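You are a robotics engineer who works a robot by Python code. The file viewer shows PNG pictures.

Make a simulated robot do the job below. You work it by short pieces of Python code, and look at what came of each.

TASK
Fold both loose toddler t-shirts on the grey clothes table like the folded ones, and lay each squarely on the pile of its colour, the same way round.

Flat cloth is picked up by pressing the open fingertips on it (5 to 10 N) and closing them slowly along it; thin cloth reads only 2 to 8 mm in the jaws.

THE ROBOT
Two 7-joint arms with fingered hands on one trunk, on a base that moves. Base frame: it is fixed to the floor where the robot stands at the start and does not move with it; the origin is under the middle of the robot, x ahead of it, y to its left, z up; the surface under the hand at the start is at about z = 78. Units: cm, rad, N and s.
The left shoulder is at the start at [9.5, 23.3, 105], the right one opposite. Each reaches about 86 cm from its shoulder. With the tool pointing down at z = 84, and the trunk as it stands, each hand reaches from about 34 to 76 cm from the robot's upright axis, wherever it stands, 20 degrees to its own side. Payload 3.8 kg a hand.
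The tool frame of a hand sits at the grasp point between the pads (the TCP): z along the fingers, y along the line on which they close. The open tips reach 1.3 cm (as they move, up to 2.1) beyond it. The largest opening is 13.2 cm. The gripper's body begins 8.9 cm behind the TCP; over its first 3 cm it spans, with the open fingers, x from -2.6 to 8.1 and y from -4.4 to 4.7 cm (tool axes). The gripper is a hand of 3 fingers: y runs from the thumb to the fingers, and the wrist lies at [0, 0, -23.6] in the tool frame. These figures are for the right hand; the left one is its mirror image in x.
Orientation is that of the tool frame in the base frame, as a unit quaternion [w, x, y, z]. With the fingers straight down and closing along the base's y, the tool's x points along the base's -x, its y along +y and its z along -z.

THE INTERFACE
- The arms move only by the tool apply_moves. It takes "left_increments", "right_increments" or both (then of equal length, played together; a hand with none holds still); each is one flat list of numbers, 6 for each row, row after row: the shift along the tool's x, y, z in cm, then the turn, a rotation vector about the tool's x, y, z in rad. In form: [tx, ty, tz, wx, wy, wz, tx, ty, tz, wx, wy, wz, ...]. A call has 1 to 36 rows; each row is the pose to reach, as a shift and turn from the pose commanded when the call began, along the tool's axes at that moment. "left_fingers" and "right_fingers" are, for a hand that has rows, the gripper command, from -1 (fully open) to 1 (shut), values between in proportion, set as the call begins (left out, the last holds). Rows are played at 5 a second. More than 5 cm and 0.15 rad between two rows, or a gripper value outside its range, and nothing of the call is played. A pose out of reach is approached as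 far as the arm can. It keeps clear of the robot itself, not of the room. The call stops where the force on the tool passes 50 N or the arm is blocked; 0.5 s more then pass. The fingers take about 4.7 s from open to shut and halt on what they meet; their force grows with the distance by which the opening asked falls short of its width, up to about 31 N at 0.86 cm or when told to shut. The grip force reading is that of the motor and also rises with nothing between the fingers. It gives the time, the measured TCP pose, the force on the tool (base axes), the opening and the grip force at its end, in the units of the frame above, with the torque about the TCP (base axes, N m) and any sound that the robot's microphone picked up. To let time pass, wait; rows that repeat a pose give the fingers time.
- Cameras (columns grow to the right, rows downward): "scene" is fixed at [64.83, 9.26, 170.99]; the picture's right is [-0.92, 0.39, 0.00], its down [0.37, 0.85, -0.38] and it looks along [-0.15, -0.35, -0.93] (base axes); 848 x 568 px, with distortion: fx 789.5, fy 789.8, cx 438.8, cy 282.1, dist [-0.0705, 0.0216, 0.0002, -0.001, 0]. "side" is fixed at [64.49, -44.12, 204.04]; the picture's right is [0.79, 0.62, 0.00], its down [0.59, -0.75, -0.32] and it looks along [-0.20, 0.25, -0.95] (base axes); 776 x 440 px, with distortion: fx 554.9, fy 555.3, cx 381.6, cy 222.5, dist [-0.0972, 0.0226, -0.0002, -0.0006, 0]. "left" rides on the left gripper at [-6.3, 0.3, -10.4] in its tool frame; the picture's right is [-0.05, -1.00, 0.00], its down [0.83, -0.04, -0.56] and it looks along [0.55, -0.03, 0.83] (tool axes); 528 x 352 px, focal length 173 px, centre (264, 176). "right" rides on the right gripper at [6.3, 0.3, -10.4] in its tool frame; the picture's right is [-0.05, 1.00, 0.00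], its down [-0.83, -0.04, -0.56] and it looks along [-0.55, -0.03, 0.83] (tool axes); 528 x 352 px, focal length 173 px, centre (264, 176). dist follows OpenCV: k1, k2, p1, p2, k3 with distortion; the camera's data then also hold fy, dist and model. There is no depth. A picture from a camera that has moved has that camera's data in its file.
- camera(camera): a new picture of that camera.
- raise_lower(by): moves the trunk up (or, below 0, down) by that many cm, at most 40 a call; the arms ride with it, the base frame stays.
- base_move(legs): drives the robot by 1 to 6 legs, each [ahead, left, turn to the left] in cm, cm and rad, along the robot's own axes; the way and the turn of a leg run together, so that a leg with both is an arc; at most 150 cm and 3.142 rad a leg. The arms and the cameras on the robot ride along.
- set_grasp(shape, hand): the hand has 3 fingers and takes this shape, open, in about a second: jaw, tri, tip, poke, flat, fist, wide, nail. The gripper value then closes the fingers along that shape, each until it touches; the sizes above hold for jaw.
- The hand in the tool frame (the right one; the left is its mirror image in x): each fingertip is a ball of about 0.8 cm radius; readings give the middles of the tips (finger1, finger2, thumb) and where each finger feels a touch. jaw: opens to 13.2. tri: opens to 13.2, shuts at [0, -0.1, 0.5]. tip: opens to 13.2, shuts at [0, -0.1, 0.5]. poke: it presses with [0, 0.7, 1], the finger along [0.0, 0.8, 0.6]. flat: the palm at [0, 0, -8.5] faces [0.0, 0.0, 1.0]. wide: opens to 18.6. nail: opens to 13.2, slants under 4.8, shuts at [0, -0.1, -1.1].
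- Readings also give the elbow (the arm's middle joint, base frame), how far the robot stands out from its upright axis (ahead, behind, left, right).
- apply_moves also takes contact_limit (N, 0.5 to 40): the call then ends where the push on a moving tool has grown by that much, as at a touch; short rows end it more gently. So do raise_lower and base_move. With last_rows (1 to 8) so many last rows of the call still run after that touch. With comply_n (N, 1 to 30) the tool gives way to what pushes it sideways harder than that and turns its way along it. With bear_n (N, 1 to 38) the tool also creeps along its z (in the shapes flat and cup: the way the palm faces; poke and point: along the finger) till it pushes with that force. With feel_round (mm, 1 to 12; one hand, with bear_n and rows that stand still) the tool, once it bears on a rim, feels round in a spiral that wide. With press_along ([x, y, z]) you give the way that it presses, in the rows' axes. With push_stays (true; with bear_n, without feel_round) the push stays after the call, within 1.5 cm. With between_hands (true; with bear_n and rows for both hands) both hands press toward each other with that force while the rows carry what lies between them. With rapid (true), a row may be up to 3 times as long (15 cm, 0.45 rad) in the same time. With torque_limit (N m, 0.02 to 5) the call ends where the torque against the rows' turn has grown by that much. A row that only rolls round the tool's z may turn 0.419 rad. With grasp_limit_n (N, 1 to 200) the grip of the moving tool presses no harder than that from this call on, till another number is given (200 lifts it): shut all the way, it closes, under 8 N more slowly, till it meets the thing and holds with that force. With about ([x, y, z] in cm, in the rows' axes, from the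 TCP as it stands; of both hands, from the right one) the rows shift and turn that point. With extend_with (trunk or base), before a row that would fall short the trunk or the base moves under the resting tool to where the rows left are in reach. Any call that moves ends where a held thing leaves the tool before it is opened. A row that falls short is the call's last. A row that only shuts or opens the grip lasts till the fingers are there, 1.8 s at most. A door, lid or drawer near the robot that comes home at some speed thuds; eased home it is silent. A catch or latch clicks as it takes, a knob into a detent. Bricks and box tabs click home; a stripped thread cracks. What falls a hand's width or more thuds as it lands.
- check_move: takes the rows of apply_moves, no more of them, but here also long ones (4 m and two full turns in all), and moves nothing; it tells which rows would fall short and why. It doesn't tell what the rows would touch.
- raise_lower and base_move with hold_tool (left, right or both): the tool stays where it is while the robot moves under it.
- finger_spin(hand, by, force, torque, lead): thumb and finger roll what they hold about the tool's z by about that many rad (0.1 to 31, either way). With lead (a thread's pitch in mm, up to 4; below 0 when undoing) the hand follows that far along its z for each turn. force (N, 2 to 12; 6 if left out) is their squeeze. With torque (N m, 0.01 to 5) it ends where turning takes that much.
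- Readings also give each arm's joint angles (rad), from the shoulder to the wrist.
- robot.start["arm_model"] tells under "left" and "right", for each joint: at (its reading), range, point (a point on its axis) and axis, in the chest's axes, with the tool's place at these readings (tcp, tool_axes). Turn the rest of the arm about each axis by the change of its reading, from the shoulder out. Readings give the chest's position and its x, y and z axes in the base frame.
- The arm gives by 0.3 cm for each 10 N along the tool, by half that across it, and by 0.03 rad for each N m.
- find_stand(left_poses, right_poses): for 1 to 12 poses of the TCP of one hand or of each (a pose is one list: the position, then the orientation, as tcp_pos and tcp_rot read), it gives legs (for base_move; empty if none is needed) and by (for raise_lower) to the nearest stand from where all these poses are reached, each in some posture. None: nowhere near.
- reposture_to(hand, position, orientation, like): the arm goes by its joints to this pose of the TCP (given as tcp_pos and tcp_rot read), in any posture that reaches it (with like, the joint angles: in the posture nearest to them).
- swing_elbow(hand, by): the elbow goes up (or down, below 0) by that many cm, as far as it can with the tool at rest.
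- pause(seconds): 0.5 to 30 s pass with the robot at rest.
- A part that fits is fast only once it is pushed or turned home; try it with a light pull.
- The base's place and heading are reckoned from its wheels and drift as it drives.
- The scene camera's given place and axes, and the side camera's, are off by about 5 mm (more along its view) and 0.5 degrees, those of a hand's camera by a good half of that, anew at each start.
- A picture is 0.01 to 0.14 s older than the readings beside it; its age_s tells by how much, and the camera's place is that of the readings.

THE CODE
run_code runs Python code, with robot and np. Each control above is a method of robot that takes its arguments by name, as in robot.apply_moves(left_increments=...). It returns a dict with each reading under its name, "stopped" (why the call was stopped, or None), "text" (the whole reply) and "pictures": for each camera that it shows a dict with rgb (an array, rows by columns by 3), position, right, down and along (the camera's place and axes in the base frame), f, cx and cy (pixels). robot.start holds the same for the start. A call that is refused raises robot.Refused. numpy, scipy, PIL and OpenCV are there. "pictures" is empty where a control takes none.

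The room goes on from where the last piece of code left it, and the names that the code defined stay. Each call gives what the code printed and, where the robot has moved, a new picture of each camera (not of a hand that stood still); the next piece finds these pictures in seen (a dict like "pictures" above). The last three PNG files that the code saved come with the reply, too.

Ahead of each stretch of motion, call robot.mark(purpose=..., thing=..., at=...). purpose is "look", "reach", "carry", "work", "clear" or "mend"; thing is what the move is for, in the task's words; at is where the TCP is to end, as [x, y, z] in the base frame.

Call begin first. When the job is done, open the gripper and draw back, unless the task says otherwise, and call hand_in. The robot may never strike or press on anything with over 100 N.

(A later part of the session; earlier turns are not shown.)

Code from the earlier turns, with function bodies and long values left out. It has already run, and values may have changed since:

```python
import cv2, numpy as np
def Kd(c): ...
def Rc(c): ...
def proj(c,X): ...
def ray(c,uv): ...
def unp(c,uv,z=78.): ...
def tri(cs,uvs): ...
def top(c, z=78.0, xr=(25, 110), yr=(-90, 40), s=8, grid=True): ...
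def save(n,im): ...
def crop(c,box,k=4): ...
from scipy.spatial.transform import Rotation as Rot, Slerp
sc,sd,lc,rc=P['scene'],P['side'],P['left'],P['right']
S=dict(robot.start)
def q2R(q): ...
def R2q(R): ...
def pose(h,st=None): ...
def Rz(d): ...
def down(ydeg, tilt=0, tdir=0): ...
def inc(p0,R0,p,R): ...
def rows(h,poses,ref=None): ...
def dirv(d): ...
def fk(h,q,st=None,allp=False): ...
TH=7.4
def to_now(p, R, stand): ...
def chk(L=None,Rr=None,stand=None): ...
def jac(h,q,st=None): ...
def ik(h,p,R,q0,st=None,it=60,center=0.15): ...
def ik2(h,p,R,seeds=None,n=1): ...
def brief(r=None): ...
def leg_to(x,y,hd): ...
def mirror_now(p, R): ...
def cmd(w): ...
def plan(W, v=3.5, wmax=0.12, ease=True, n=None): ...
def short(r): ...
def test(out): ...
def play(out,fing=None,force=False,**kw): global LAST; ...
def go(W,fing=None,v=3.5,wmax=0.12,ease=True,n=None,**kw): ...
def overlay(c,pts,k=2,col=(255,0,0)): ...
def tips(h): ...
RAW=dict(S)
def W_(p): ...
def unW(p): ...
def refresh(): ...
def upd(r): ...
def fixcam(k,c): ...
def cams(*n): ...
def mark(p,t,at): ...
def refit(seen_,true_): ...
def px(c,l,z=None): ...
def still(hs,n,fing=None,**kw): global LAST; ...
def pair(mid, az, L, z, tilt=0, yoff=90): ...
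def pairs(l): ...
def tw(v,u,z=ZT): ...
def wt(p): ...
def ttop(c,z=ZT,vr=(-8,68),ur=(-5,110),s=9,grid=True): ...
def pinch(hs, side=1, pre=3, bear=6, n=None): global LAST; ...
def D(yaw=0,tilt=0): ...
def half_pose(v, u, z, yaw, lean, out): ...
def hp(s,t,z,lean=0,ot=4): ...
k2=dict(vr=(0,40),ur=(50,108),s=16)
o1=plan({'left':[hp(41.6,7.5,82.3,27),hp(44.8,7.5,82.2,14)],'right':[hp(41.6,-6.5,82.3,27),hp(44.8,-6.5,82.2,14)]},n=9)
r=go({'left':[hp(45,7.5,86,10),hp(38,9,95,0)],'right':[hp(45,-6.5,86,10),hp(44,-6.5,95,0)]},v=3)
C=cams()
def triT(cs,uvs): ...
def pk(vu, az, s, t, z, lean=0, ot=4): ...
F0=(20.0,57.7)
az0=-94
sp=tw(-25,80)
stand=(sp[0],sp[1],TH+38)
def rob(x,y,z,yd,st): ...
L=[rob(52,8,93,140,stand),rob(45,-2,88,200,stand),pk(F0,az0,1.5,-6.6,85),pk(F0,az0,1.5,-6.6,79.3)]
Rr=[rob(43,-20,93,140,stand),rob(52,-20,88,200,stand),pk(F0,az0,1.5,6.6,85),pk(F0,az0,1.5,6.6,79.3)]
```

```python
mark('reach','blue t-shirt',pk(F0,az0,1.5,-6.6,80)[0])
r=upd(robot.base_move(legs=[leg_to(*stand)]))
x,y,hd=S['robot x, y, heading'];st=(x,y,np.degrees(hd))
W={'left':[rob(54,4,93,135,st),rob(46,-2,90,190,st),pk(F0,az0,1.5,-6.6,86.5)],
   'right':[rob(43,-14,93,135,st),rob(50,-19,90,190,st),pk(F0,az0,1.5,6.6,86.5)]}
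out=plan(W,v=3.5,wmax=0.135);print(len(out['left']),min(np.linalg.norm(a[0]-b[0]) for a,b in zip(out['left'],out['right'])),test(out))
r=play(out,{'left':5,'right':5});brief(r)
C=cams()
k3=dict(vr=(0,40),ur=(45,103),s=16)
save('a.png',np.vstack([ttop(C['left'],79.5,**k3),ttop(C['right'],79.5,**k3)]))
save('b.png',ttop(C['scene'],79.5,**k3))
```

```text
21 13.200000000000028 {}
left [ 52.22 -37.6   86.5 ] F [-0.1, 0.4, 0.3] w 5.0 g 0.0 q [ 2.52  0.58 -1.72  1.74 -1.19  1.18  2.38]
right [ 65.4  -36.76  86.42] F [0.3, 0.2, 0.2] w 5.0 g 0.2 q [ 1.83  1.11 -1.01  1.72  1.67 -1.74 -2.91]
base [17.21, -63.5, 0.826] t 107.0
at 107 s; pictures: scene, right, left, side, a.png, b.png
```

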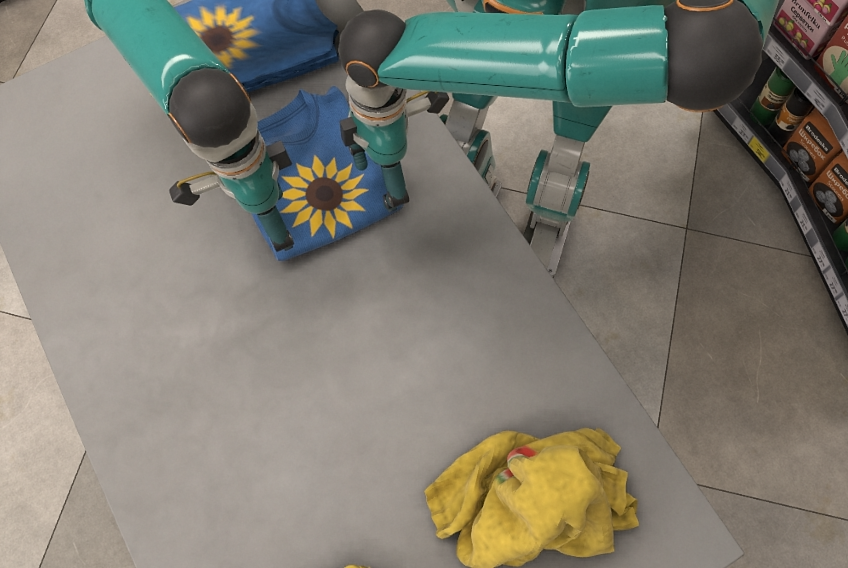

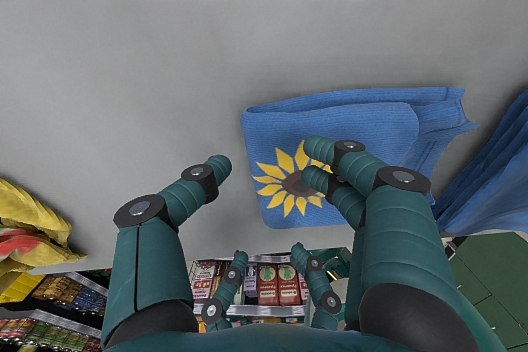

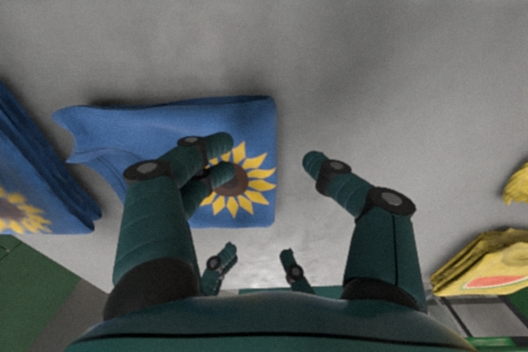

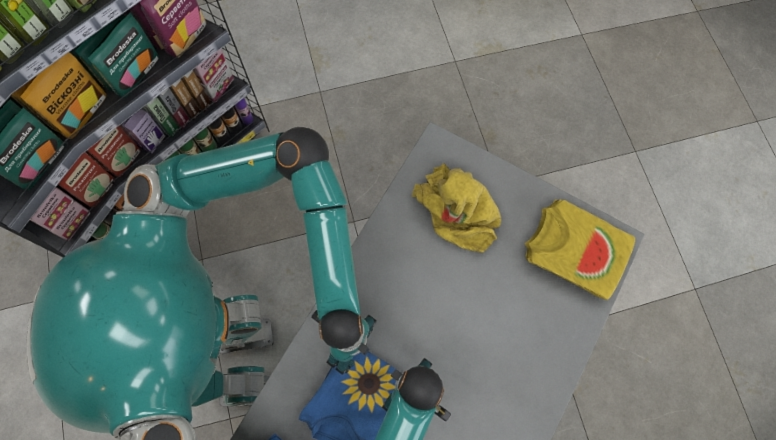

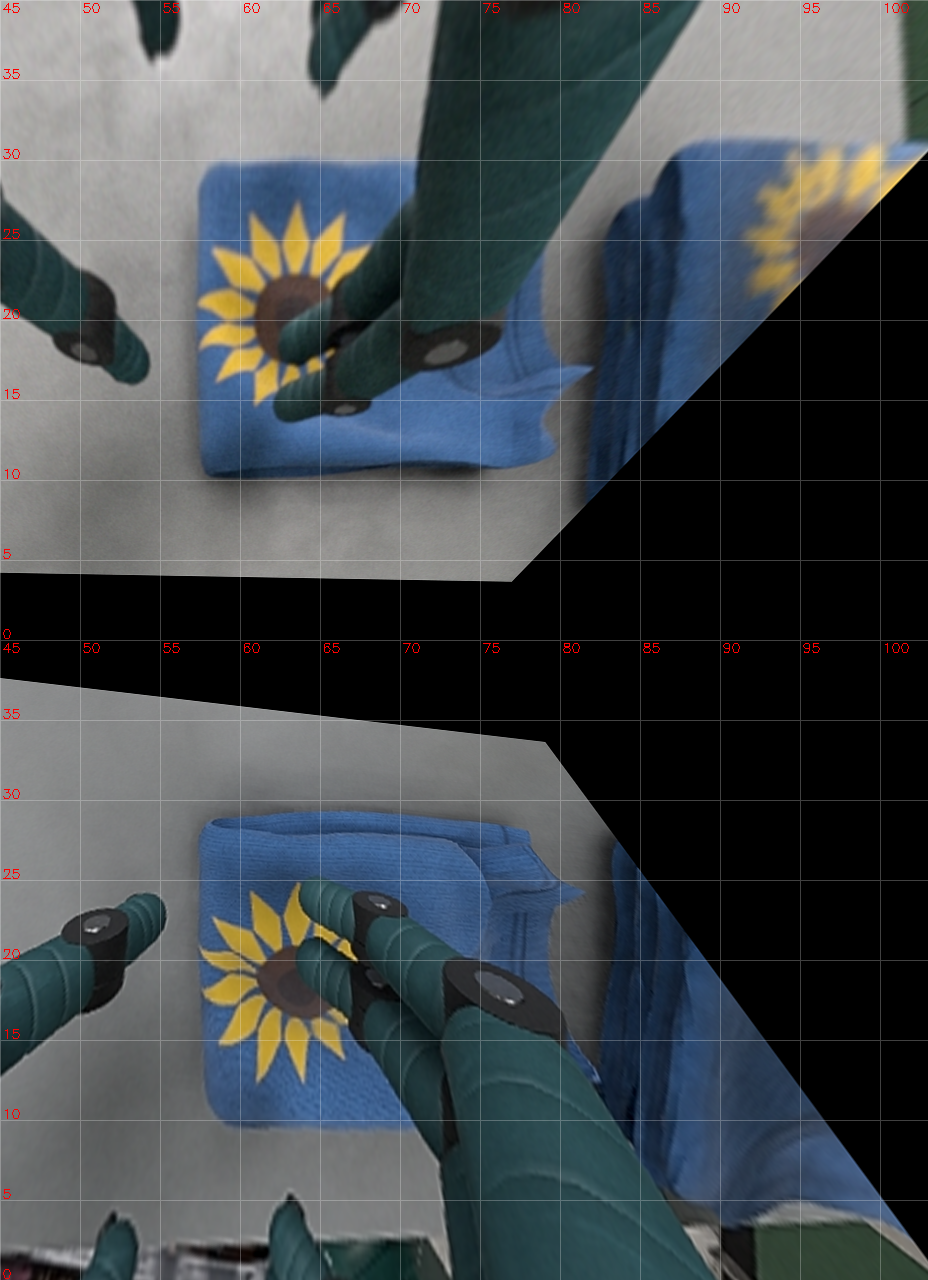

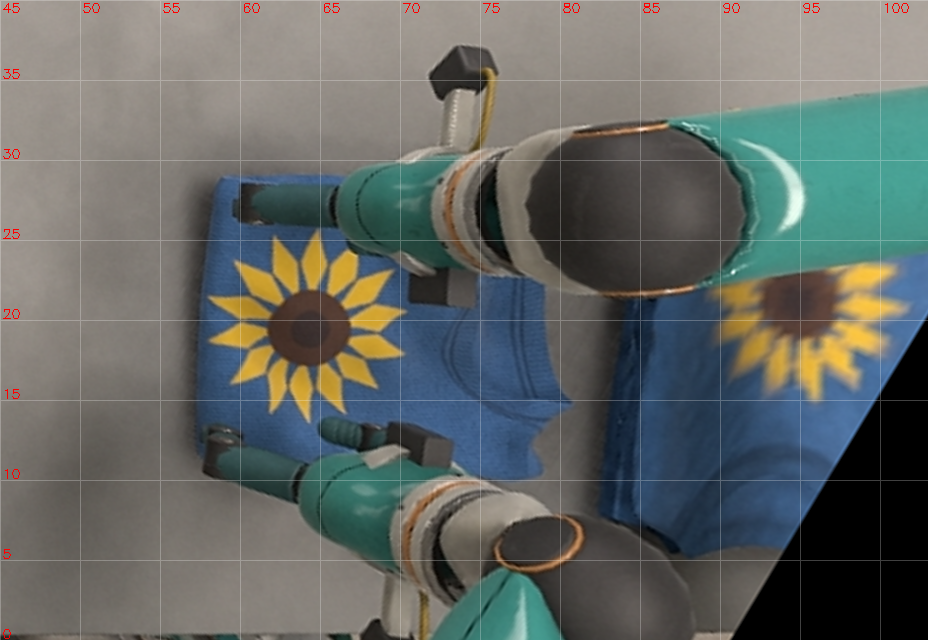

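```python
F0=(19.6,57.4);az0=-91.5
r=go({'left':[pk(F0,az0,1.6,-6.6,80.5)],'right':[pk(F0,az0,1.6,6.6,80.5)]},v=2)
def press(hs,bear=6,n=5):
    r=still(hs,n,bear_n=bear)
    for i in range(3):
        f=[-(pose(h)[1].apply([0,0,1]))@np.array(RAW[h+'_wrist_force']) for h in hs]
        if min(f)>bear-2: break
        r=still(hs,2,bear_n=bear)
    return r
r=press(['left','right'],7);brief(r)
r=pinch(['left','right'],1,pre=0,bear=7);brief(r)
C=cams()
save('a.png',np.vstack([crop(C['right'],(170,90,400,290),4),crop(C['left'],(140,90,370,290),4)]))
```

```text
left [ 51.92 -37.84  80.33] F [0.4, 0.9, 5.8] w 4.99 g 0.1 q [ 2.44  0.53 -1.79  1.76 -1.31  1.07  2.48]
right [ 64.99 -36.44  80.05] F [1.2, 0.2, 6.3] w 4.97 g 0.1 q [ 1.72  1.07 -1.05  1.73  1.57 -1.64 -2.95]
base [17.21, -63.5, 0.826] t 110.1
left [ 52.22 -40.29  80.37] F [0.6, 0.5, 6.1] w 0.2 g 30.7 q [ 2.46  0.47 -1.77  1.76 -1.31  1.07  2.54]
right [ 65.15 -38.86  80.04] F [-0.3, 1.0, 6.0] w 0.32 g 31.0 q [ 1.69  1.15 -1.03  1.82  1.58 -1.62 -2.94]
base [17.21, -63.49, 0.826] t 113.4
at 114 s; pictures: scene, right, left, side, a.png
```

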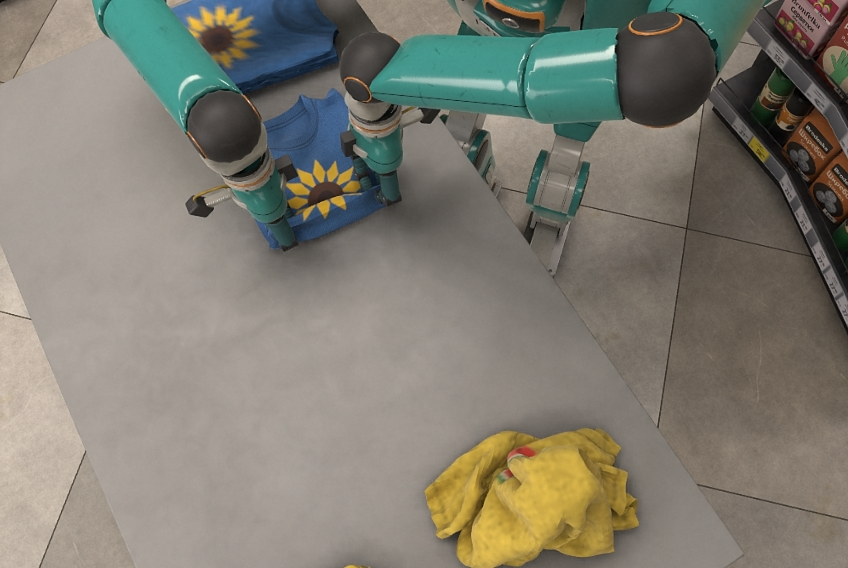

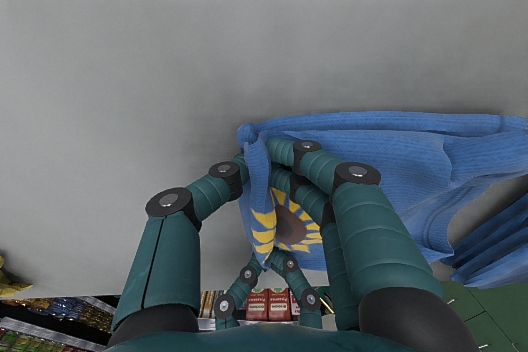

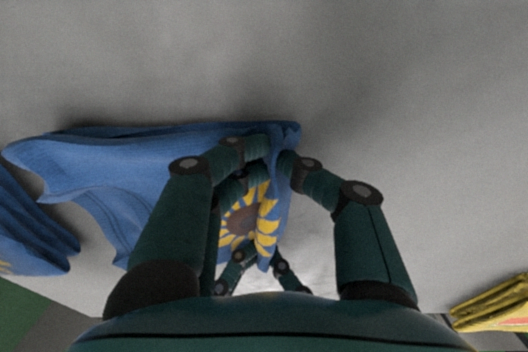

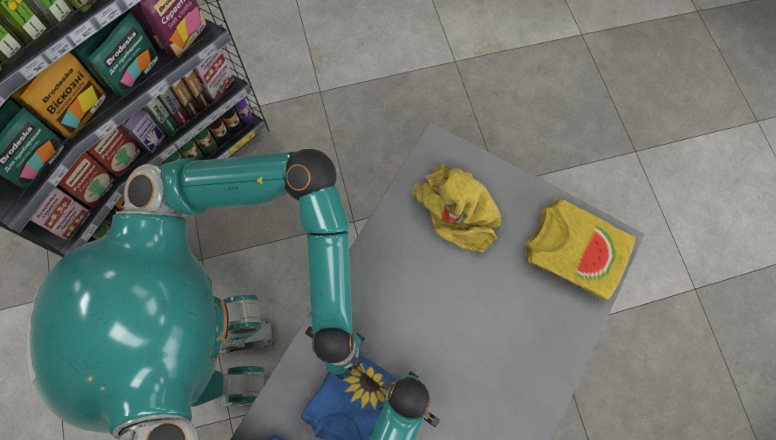

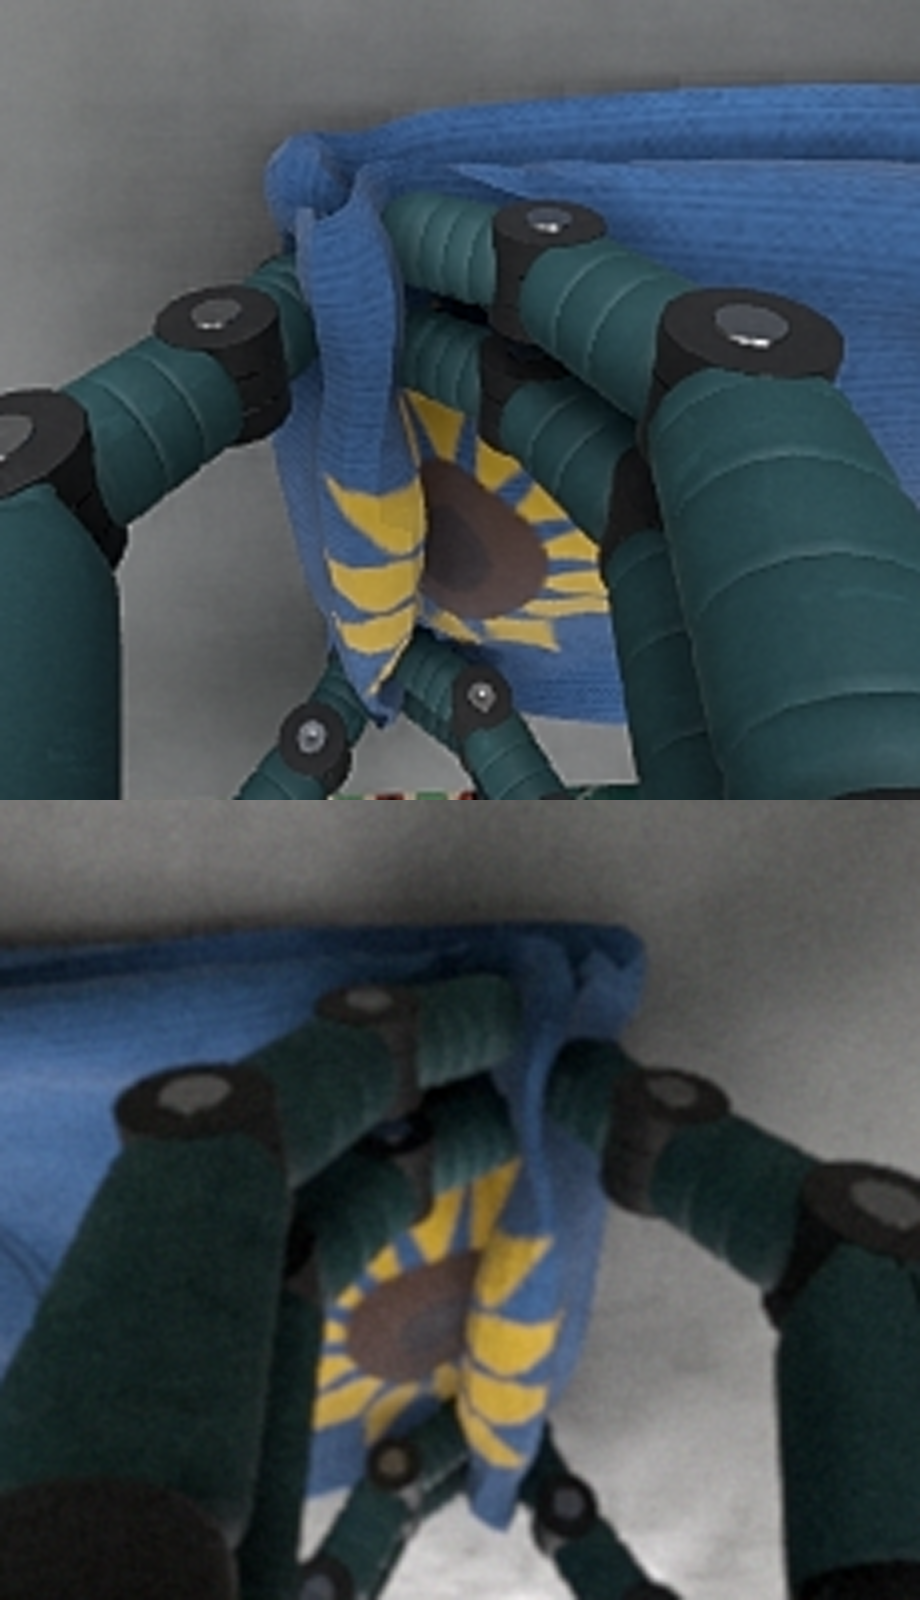

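```python
def pk2(vu,az,z,lean=0,t=6.6,ot=4):
    return pk(vu,az,0,-t,z,lean,ot),pk(vu,az,0,t,z,lean,ot)
def pks(l):
    ps=[pk2(*a) for a in l];return {'left':[p[0] for p in ps],'right':[p[1] for p in ps]}
print(wt(pose('left')[0]),wt(pose('right')[0]))
W=pks([((19.5,62.3),-91.5,85),((19.5,66.5),-92,94),((20,71),-98,101),((21,72),-118,106.5,-8)])
out=plan(W,v=2.3);print(len(out['left']),test(out))
mark('carry','blue t-shirt',tw(23,87,84))
r=play(out);brief(r)
```

```text
[12.98 61.37 80.37] [25.98 61.62 80.04]
16 {}
left [ 55.43 -47.42 106.26] F [1.1, 0.0, 0.0] w 0.23 g 31.5 q [ 2.78  0.34 -1.37  1.3  -1.07  1.65  1.98]
right [ 67.85 -52.12 106.24] F [-1.0, 0.7, -0.9] w 0.43 g 31.9 q [ 2.    1.63 -0.73  1.9   2.05 -1.94 -2.58]
base [17.21, -63.5, 0.826] t 118.0
at 118 s; pictures: scene, right, left, side
```

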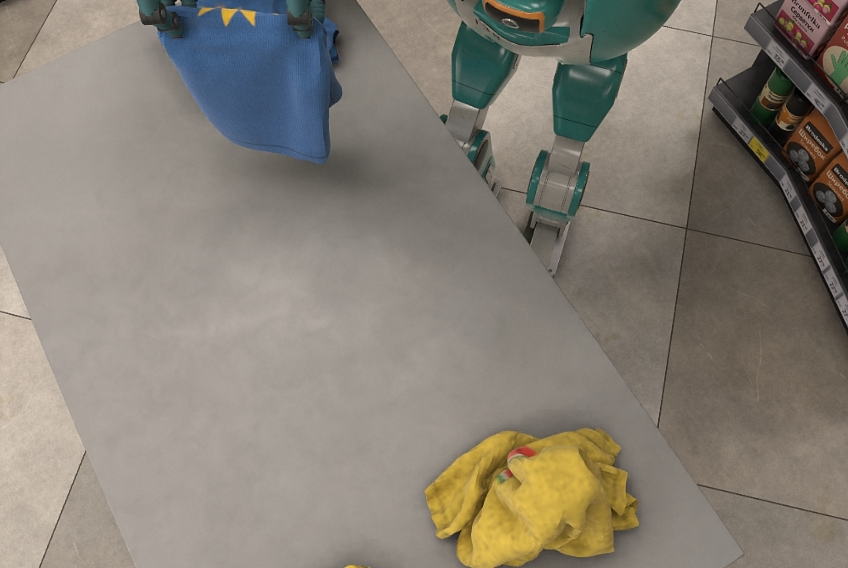

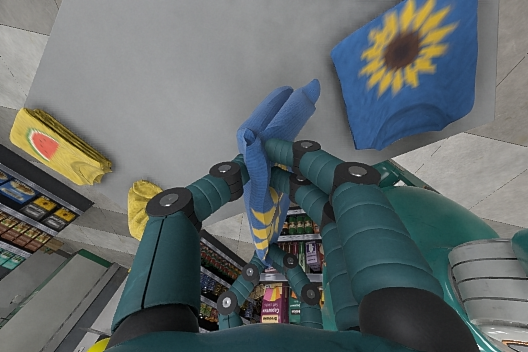

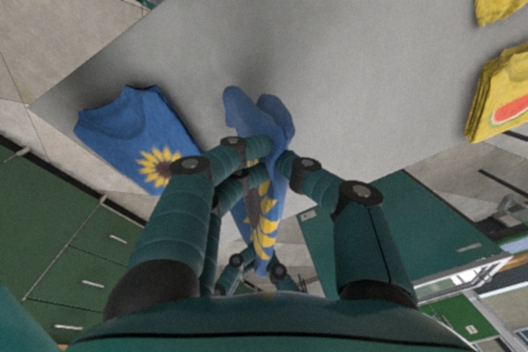

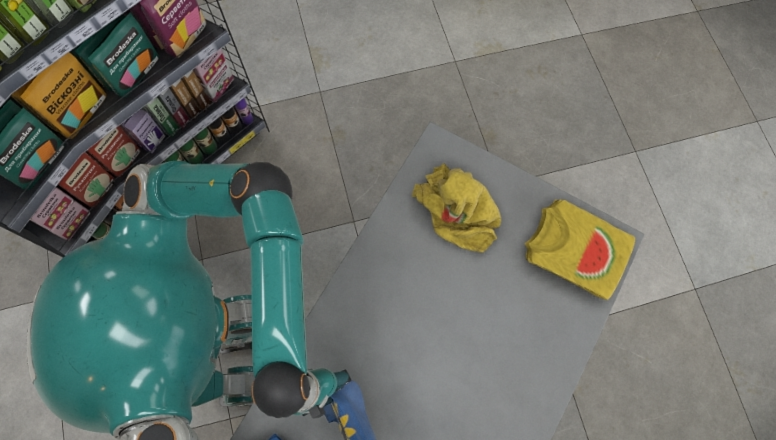

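```python
C=cams()
print('near hem',triT([C['left'],C['scene']],[(264,96),(325,160)]))
print('near shoulder',triT([C['left'],C['scene']],[(232,87),(340,97)]))
save('a.png',np.hstack([crop(C['right'],(220,60,340,200),5),crop(C['left'],(200,60,320,200),5)]))
save('b.png',crop(C['scene'],(130,0,370,180),4))
print(wt(pose('left')[0]),wt(pose('right')[0]))
sp=tw(-37,92.5);stand=(sp[0],sp[1],TH)
azp=-185.4
PF=np.array([26.3,93.1])  # middle of the pile's folded edge, scene frame
def onp(s,z,lean=0,daz=0): 
    p=wt(tw(*PF)+s*dirv(TH+azp));return (p[:2],azp+daz,z,lean)
W=pks([onp(14,107,-10,20),onp(23,104,-10),onp(17,97,-5),onp(10,89,0),onp(4,83.5,0)])
print(short(chk(W['left'],W['right'],stand)))
```

```text
near hem (array([17.49, 66.41, 83.22]), array([0.18, 0.18]))
near shoulder (array([12.73, 70.07, 89.06]), array([0.08, 0.08]))
[ 15.24  68.86 106.26] [ 26.95  75.11 106.24]
{}
at 119 s; pictures: scene, side, a.png, b.png
```

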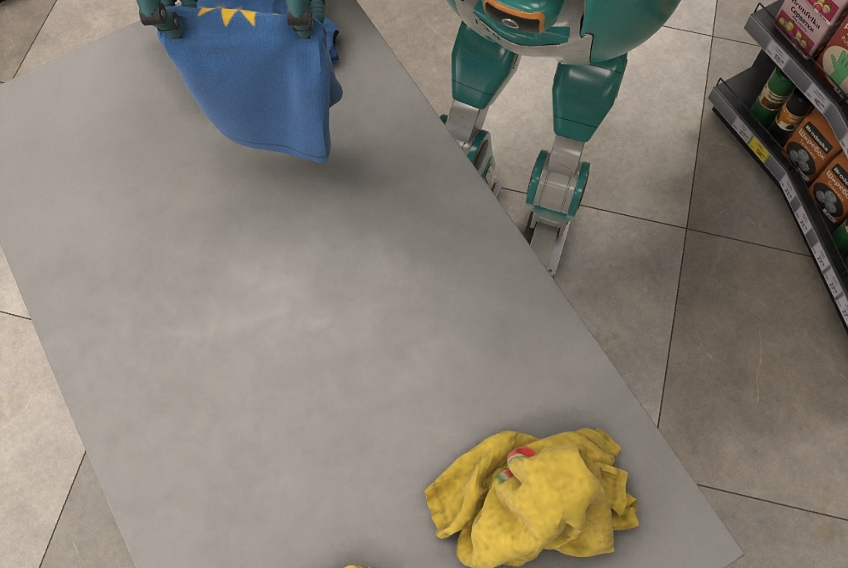

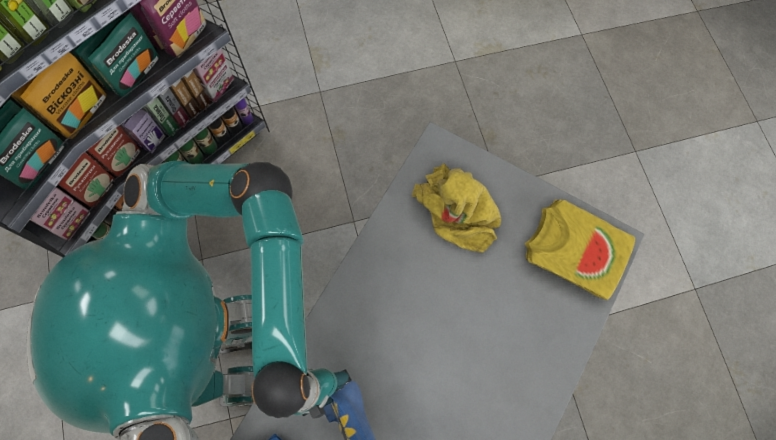

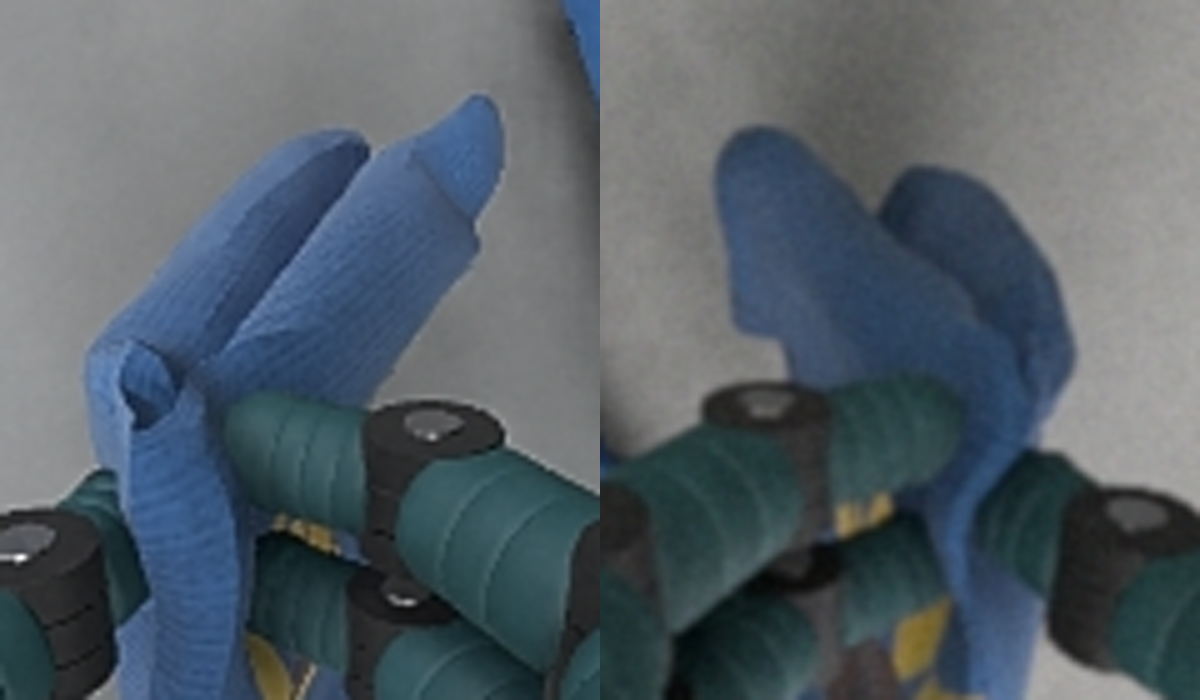

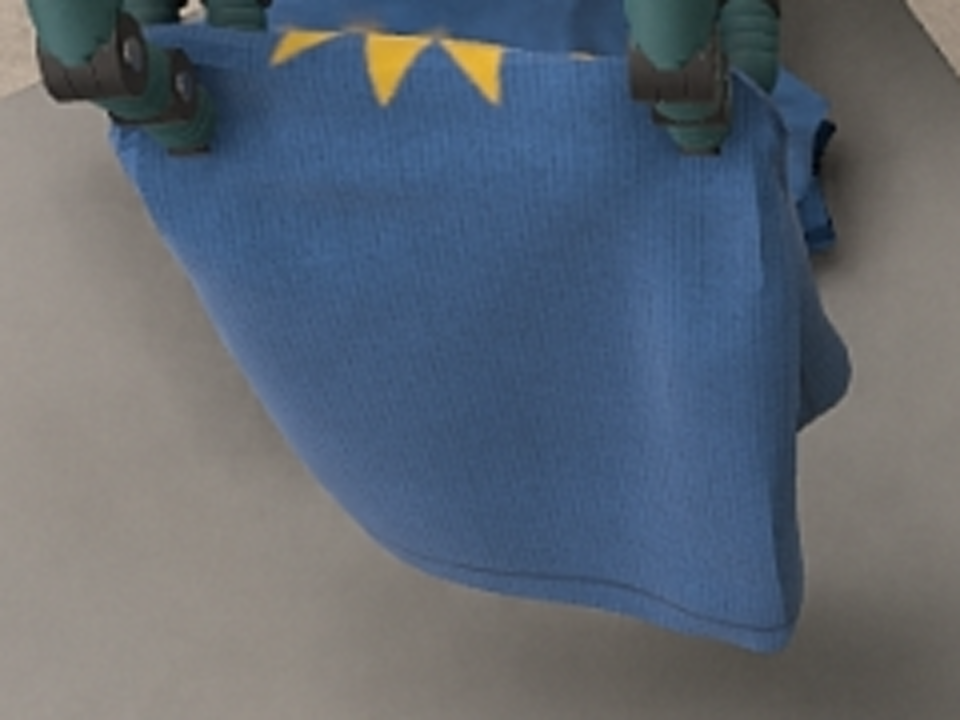

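```python
x,y,hd=S['robot x, y, heading'];hdT=np.degrees(hd)-TH
m=wt(rob(43,-15,0,0,(x,y,np.degrees(hd)))[0])
W=pks([(m[:2],-183+hdT,108,-10)])
out=plan(W,v=2.5);print(m,test(out))
sp=tw(-37.5,78.5);stand=(sp[0],sp[1],TH)
W2=pks([onp(22,107,-10),onp(23,104,-8),onp(17,97,-5),onp(10,89,0),onp(4,82.5,0),onp(1,82.5,0)])
print(short(chk(W2['left'],W2['right'],stand)))
r=play(out)
r=upd(robot.base_move(legs=[leg_to(*stand)]));brief(r)
C=cams()
k4=dict(vr=(-5,40),ur=(70,115),s=14)
print(wt(pose('left')[0]),wt(pose('right')[0]))
save('a.png',np.hstack([ttop(C['left'],81.5,**k4),ttop(C['right'],81.5,**k4)]))
save('b.png',np.hstack([ttop(sc,81.5,**k4),ttop(C['scene'],81.5,**k4)]))
```

```text
[17.87 63.79  0.  ] {}
{}
left [ 48.22 -68.4  108.06] F [0.3, -1.4, 0.3] w 0.18 g 30.7 q [ 2.66  0.63 -1.3   1.49 -1.15  1.67  1.46]
right [ 48.68 -81.6  107.99] F [-0.3, 2.1, -0.5] w 0.45 g 31.2 q [ 2.3   1.45 -0.95  1.97  2.03 -1.9  -1.9 ]
base [4.01, -63.84, 0.081] t 123.3
[  5.39  88.73 108.06] [  4.14 101.89 107.99]
at 126 s; pictures: scene, right, left, side, a.png, b.png
```

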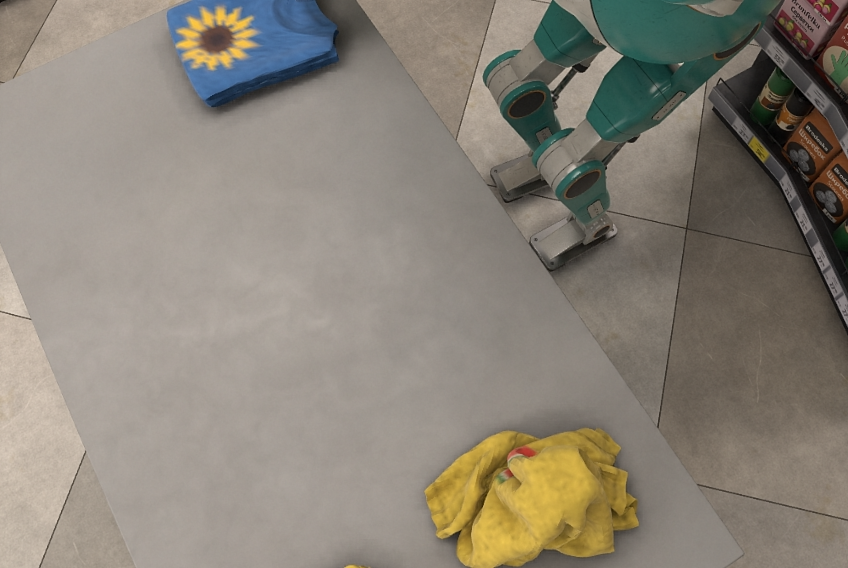

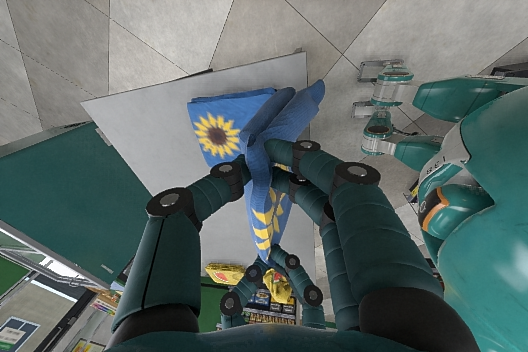

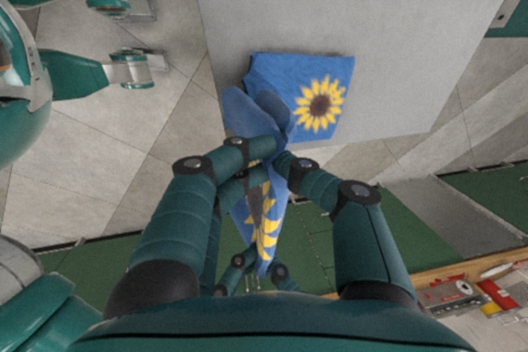

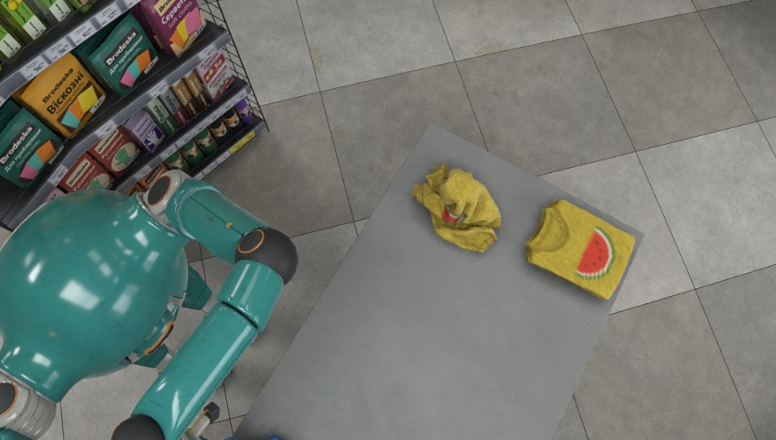

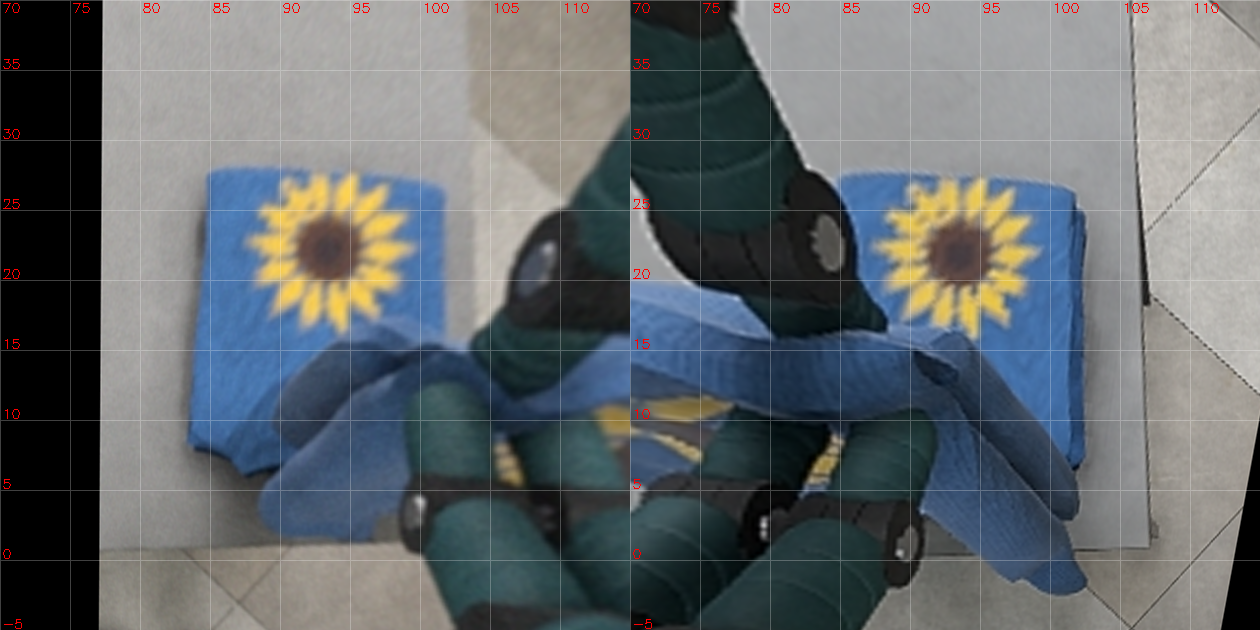

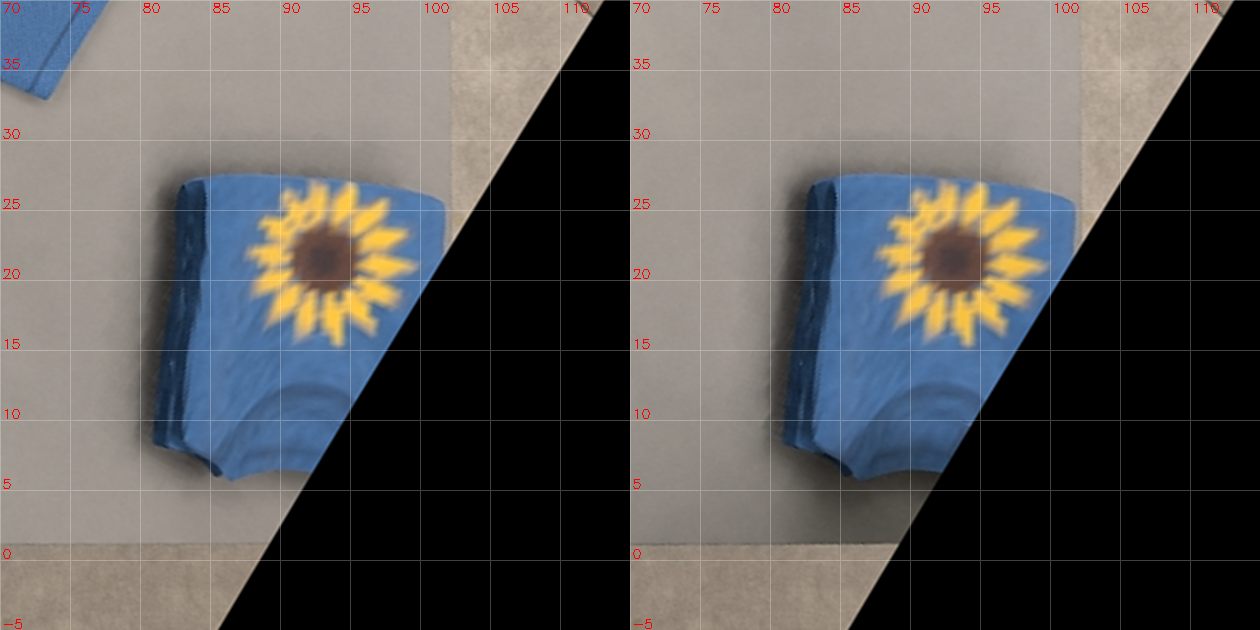

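```python
PF=np.array([27.5,93.3]);azp=-183
W=pks([onp(22.5,106,-10),onp(21,103.3,-10),onp(19.3,100.3,-9),onp(17.5,96.8,-7)])
r=go(W,v=1.5);brief(r)
C=cams()
save('a.png',np.hstack([crop(C['right'],(150,40,380,240),3),crop(C['left'],(150,40,380,240),3)]))
```

```text
left [ 52.88 -64.84  96.76] F [0.3, -1.3, 0.3] w 0.18 g 31.1 q [ 2.44  0.7  -1.39  1.61 -1.28  1.52  1.45]
right [ 53.86 -77.99  96.75] F [0.0, 2.0, -0.6] w 0.45 g 31.2 q [ 2.09  1.34 -1.07  1.98  1.82 -1.69 -1.97]
base [4.01, -63.84, 0.081] t 128.7
at 129 s; pictures: scene, right, left, side, a.png
```

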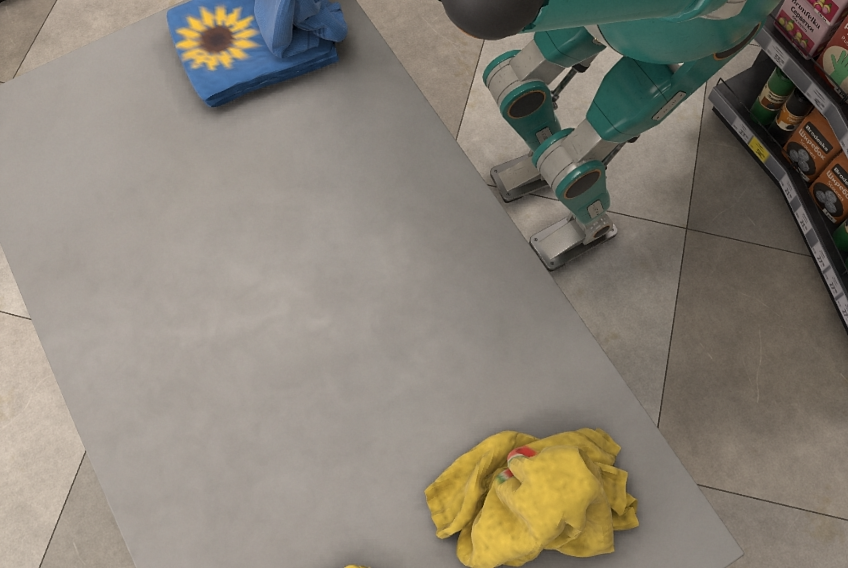

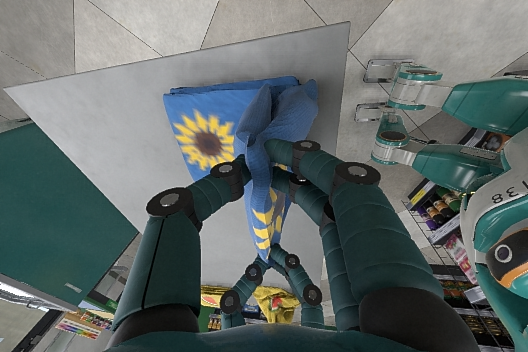

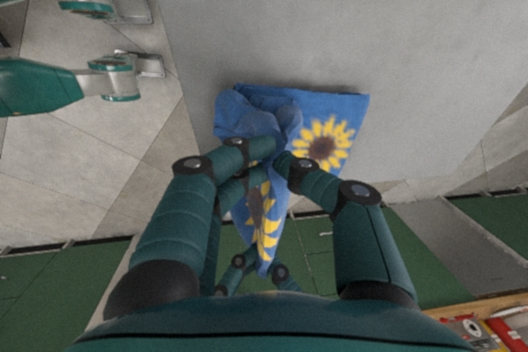

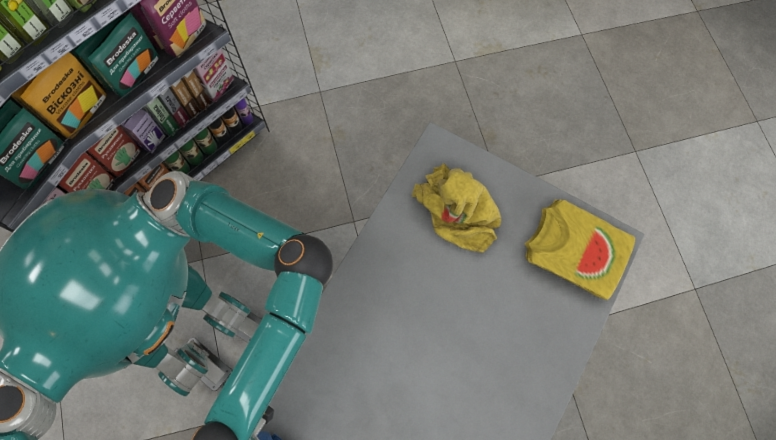

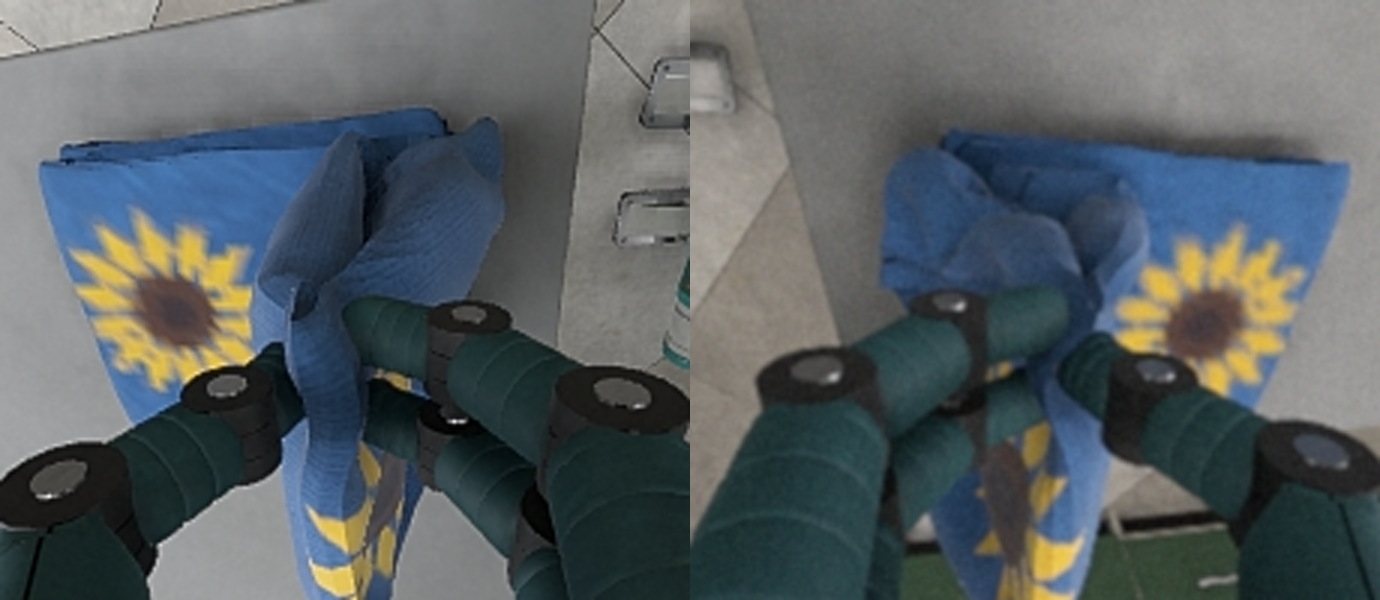

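```python
save('a.png',crop(C['scene'],(220,0,370,100),8))
k5=dict(vr=(0,32),ur=(77,109),s=20)
save('b.png',np.hstack([ttop(C['left'],82,**k5),ttop(C['right'],82,**k5)]))
```

```text
at 129 s; pictures: a.png, b.png
```

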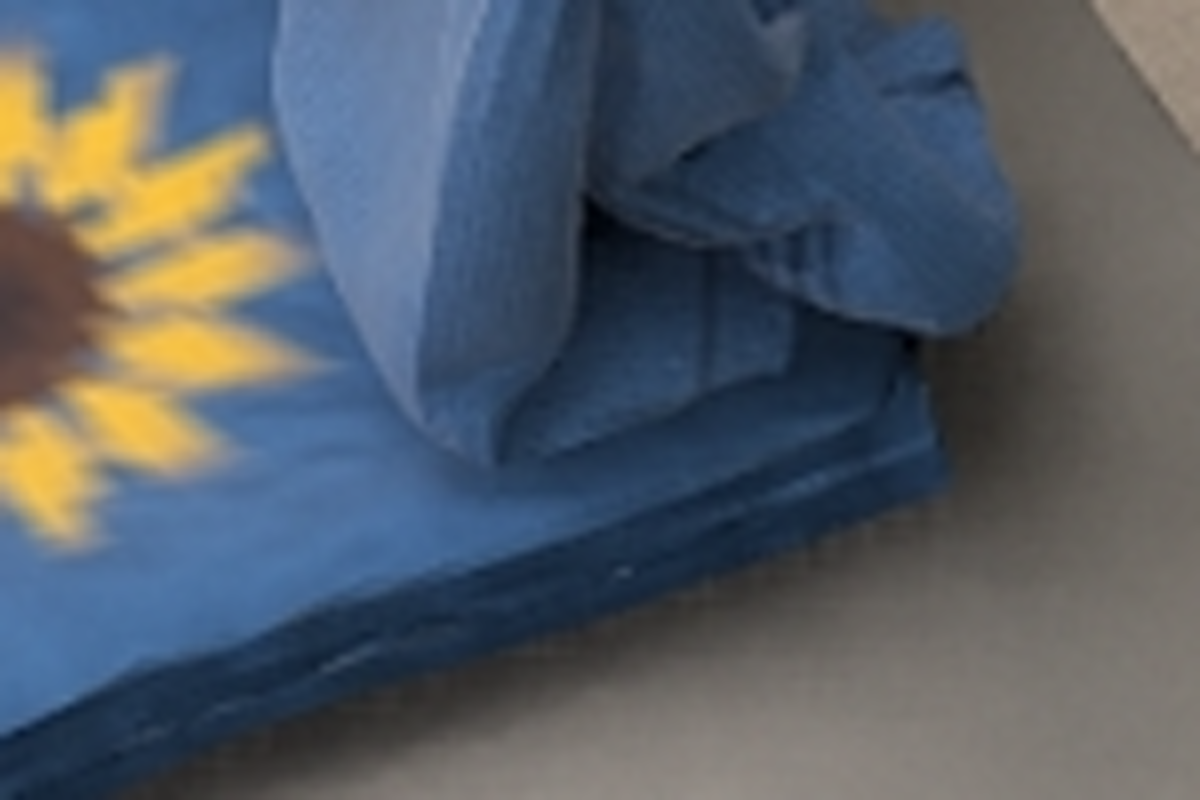

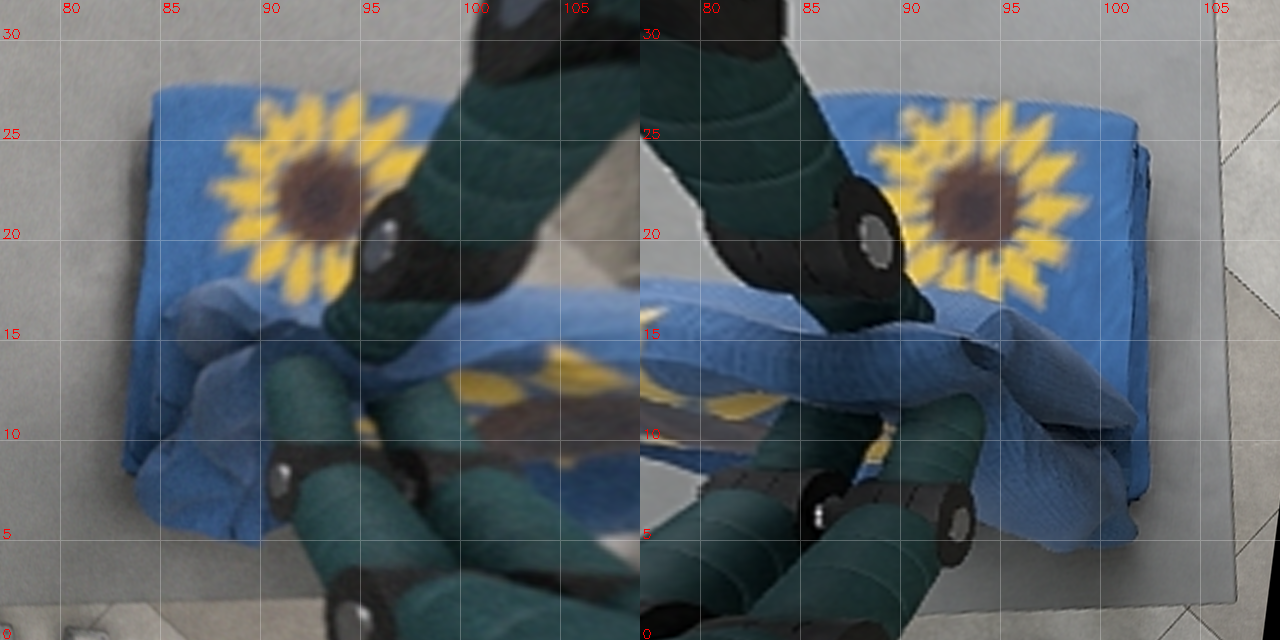

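```python
def enh(im,lo=1,hi=99.5):
    a,b=np.percentile(im,lo),np.percentile(im,hi)
    return (np.clip((im.astype(float)-a)/(b-a),0,1)**0.75*255).astype(np.uint8)
ims=[cams('right')['right']['rgb'].astype(float) for i in range(3)]
c=dict(C['right']);c['rgb']=np.mean(ims,0).astype(np.uint8)
save('a.png',enh(crop(c,(225,65,330,160),10)))
save('b.png',enh(crop(C['left'],(205,70,315,165),10)))
```

```text
at 129 s; pictures: a.png, b.png
```

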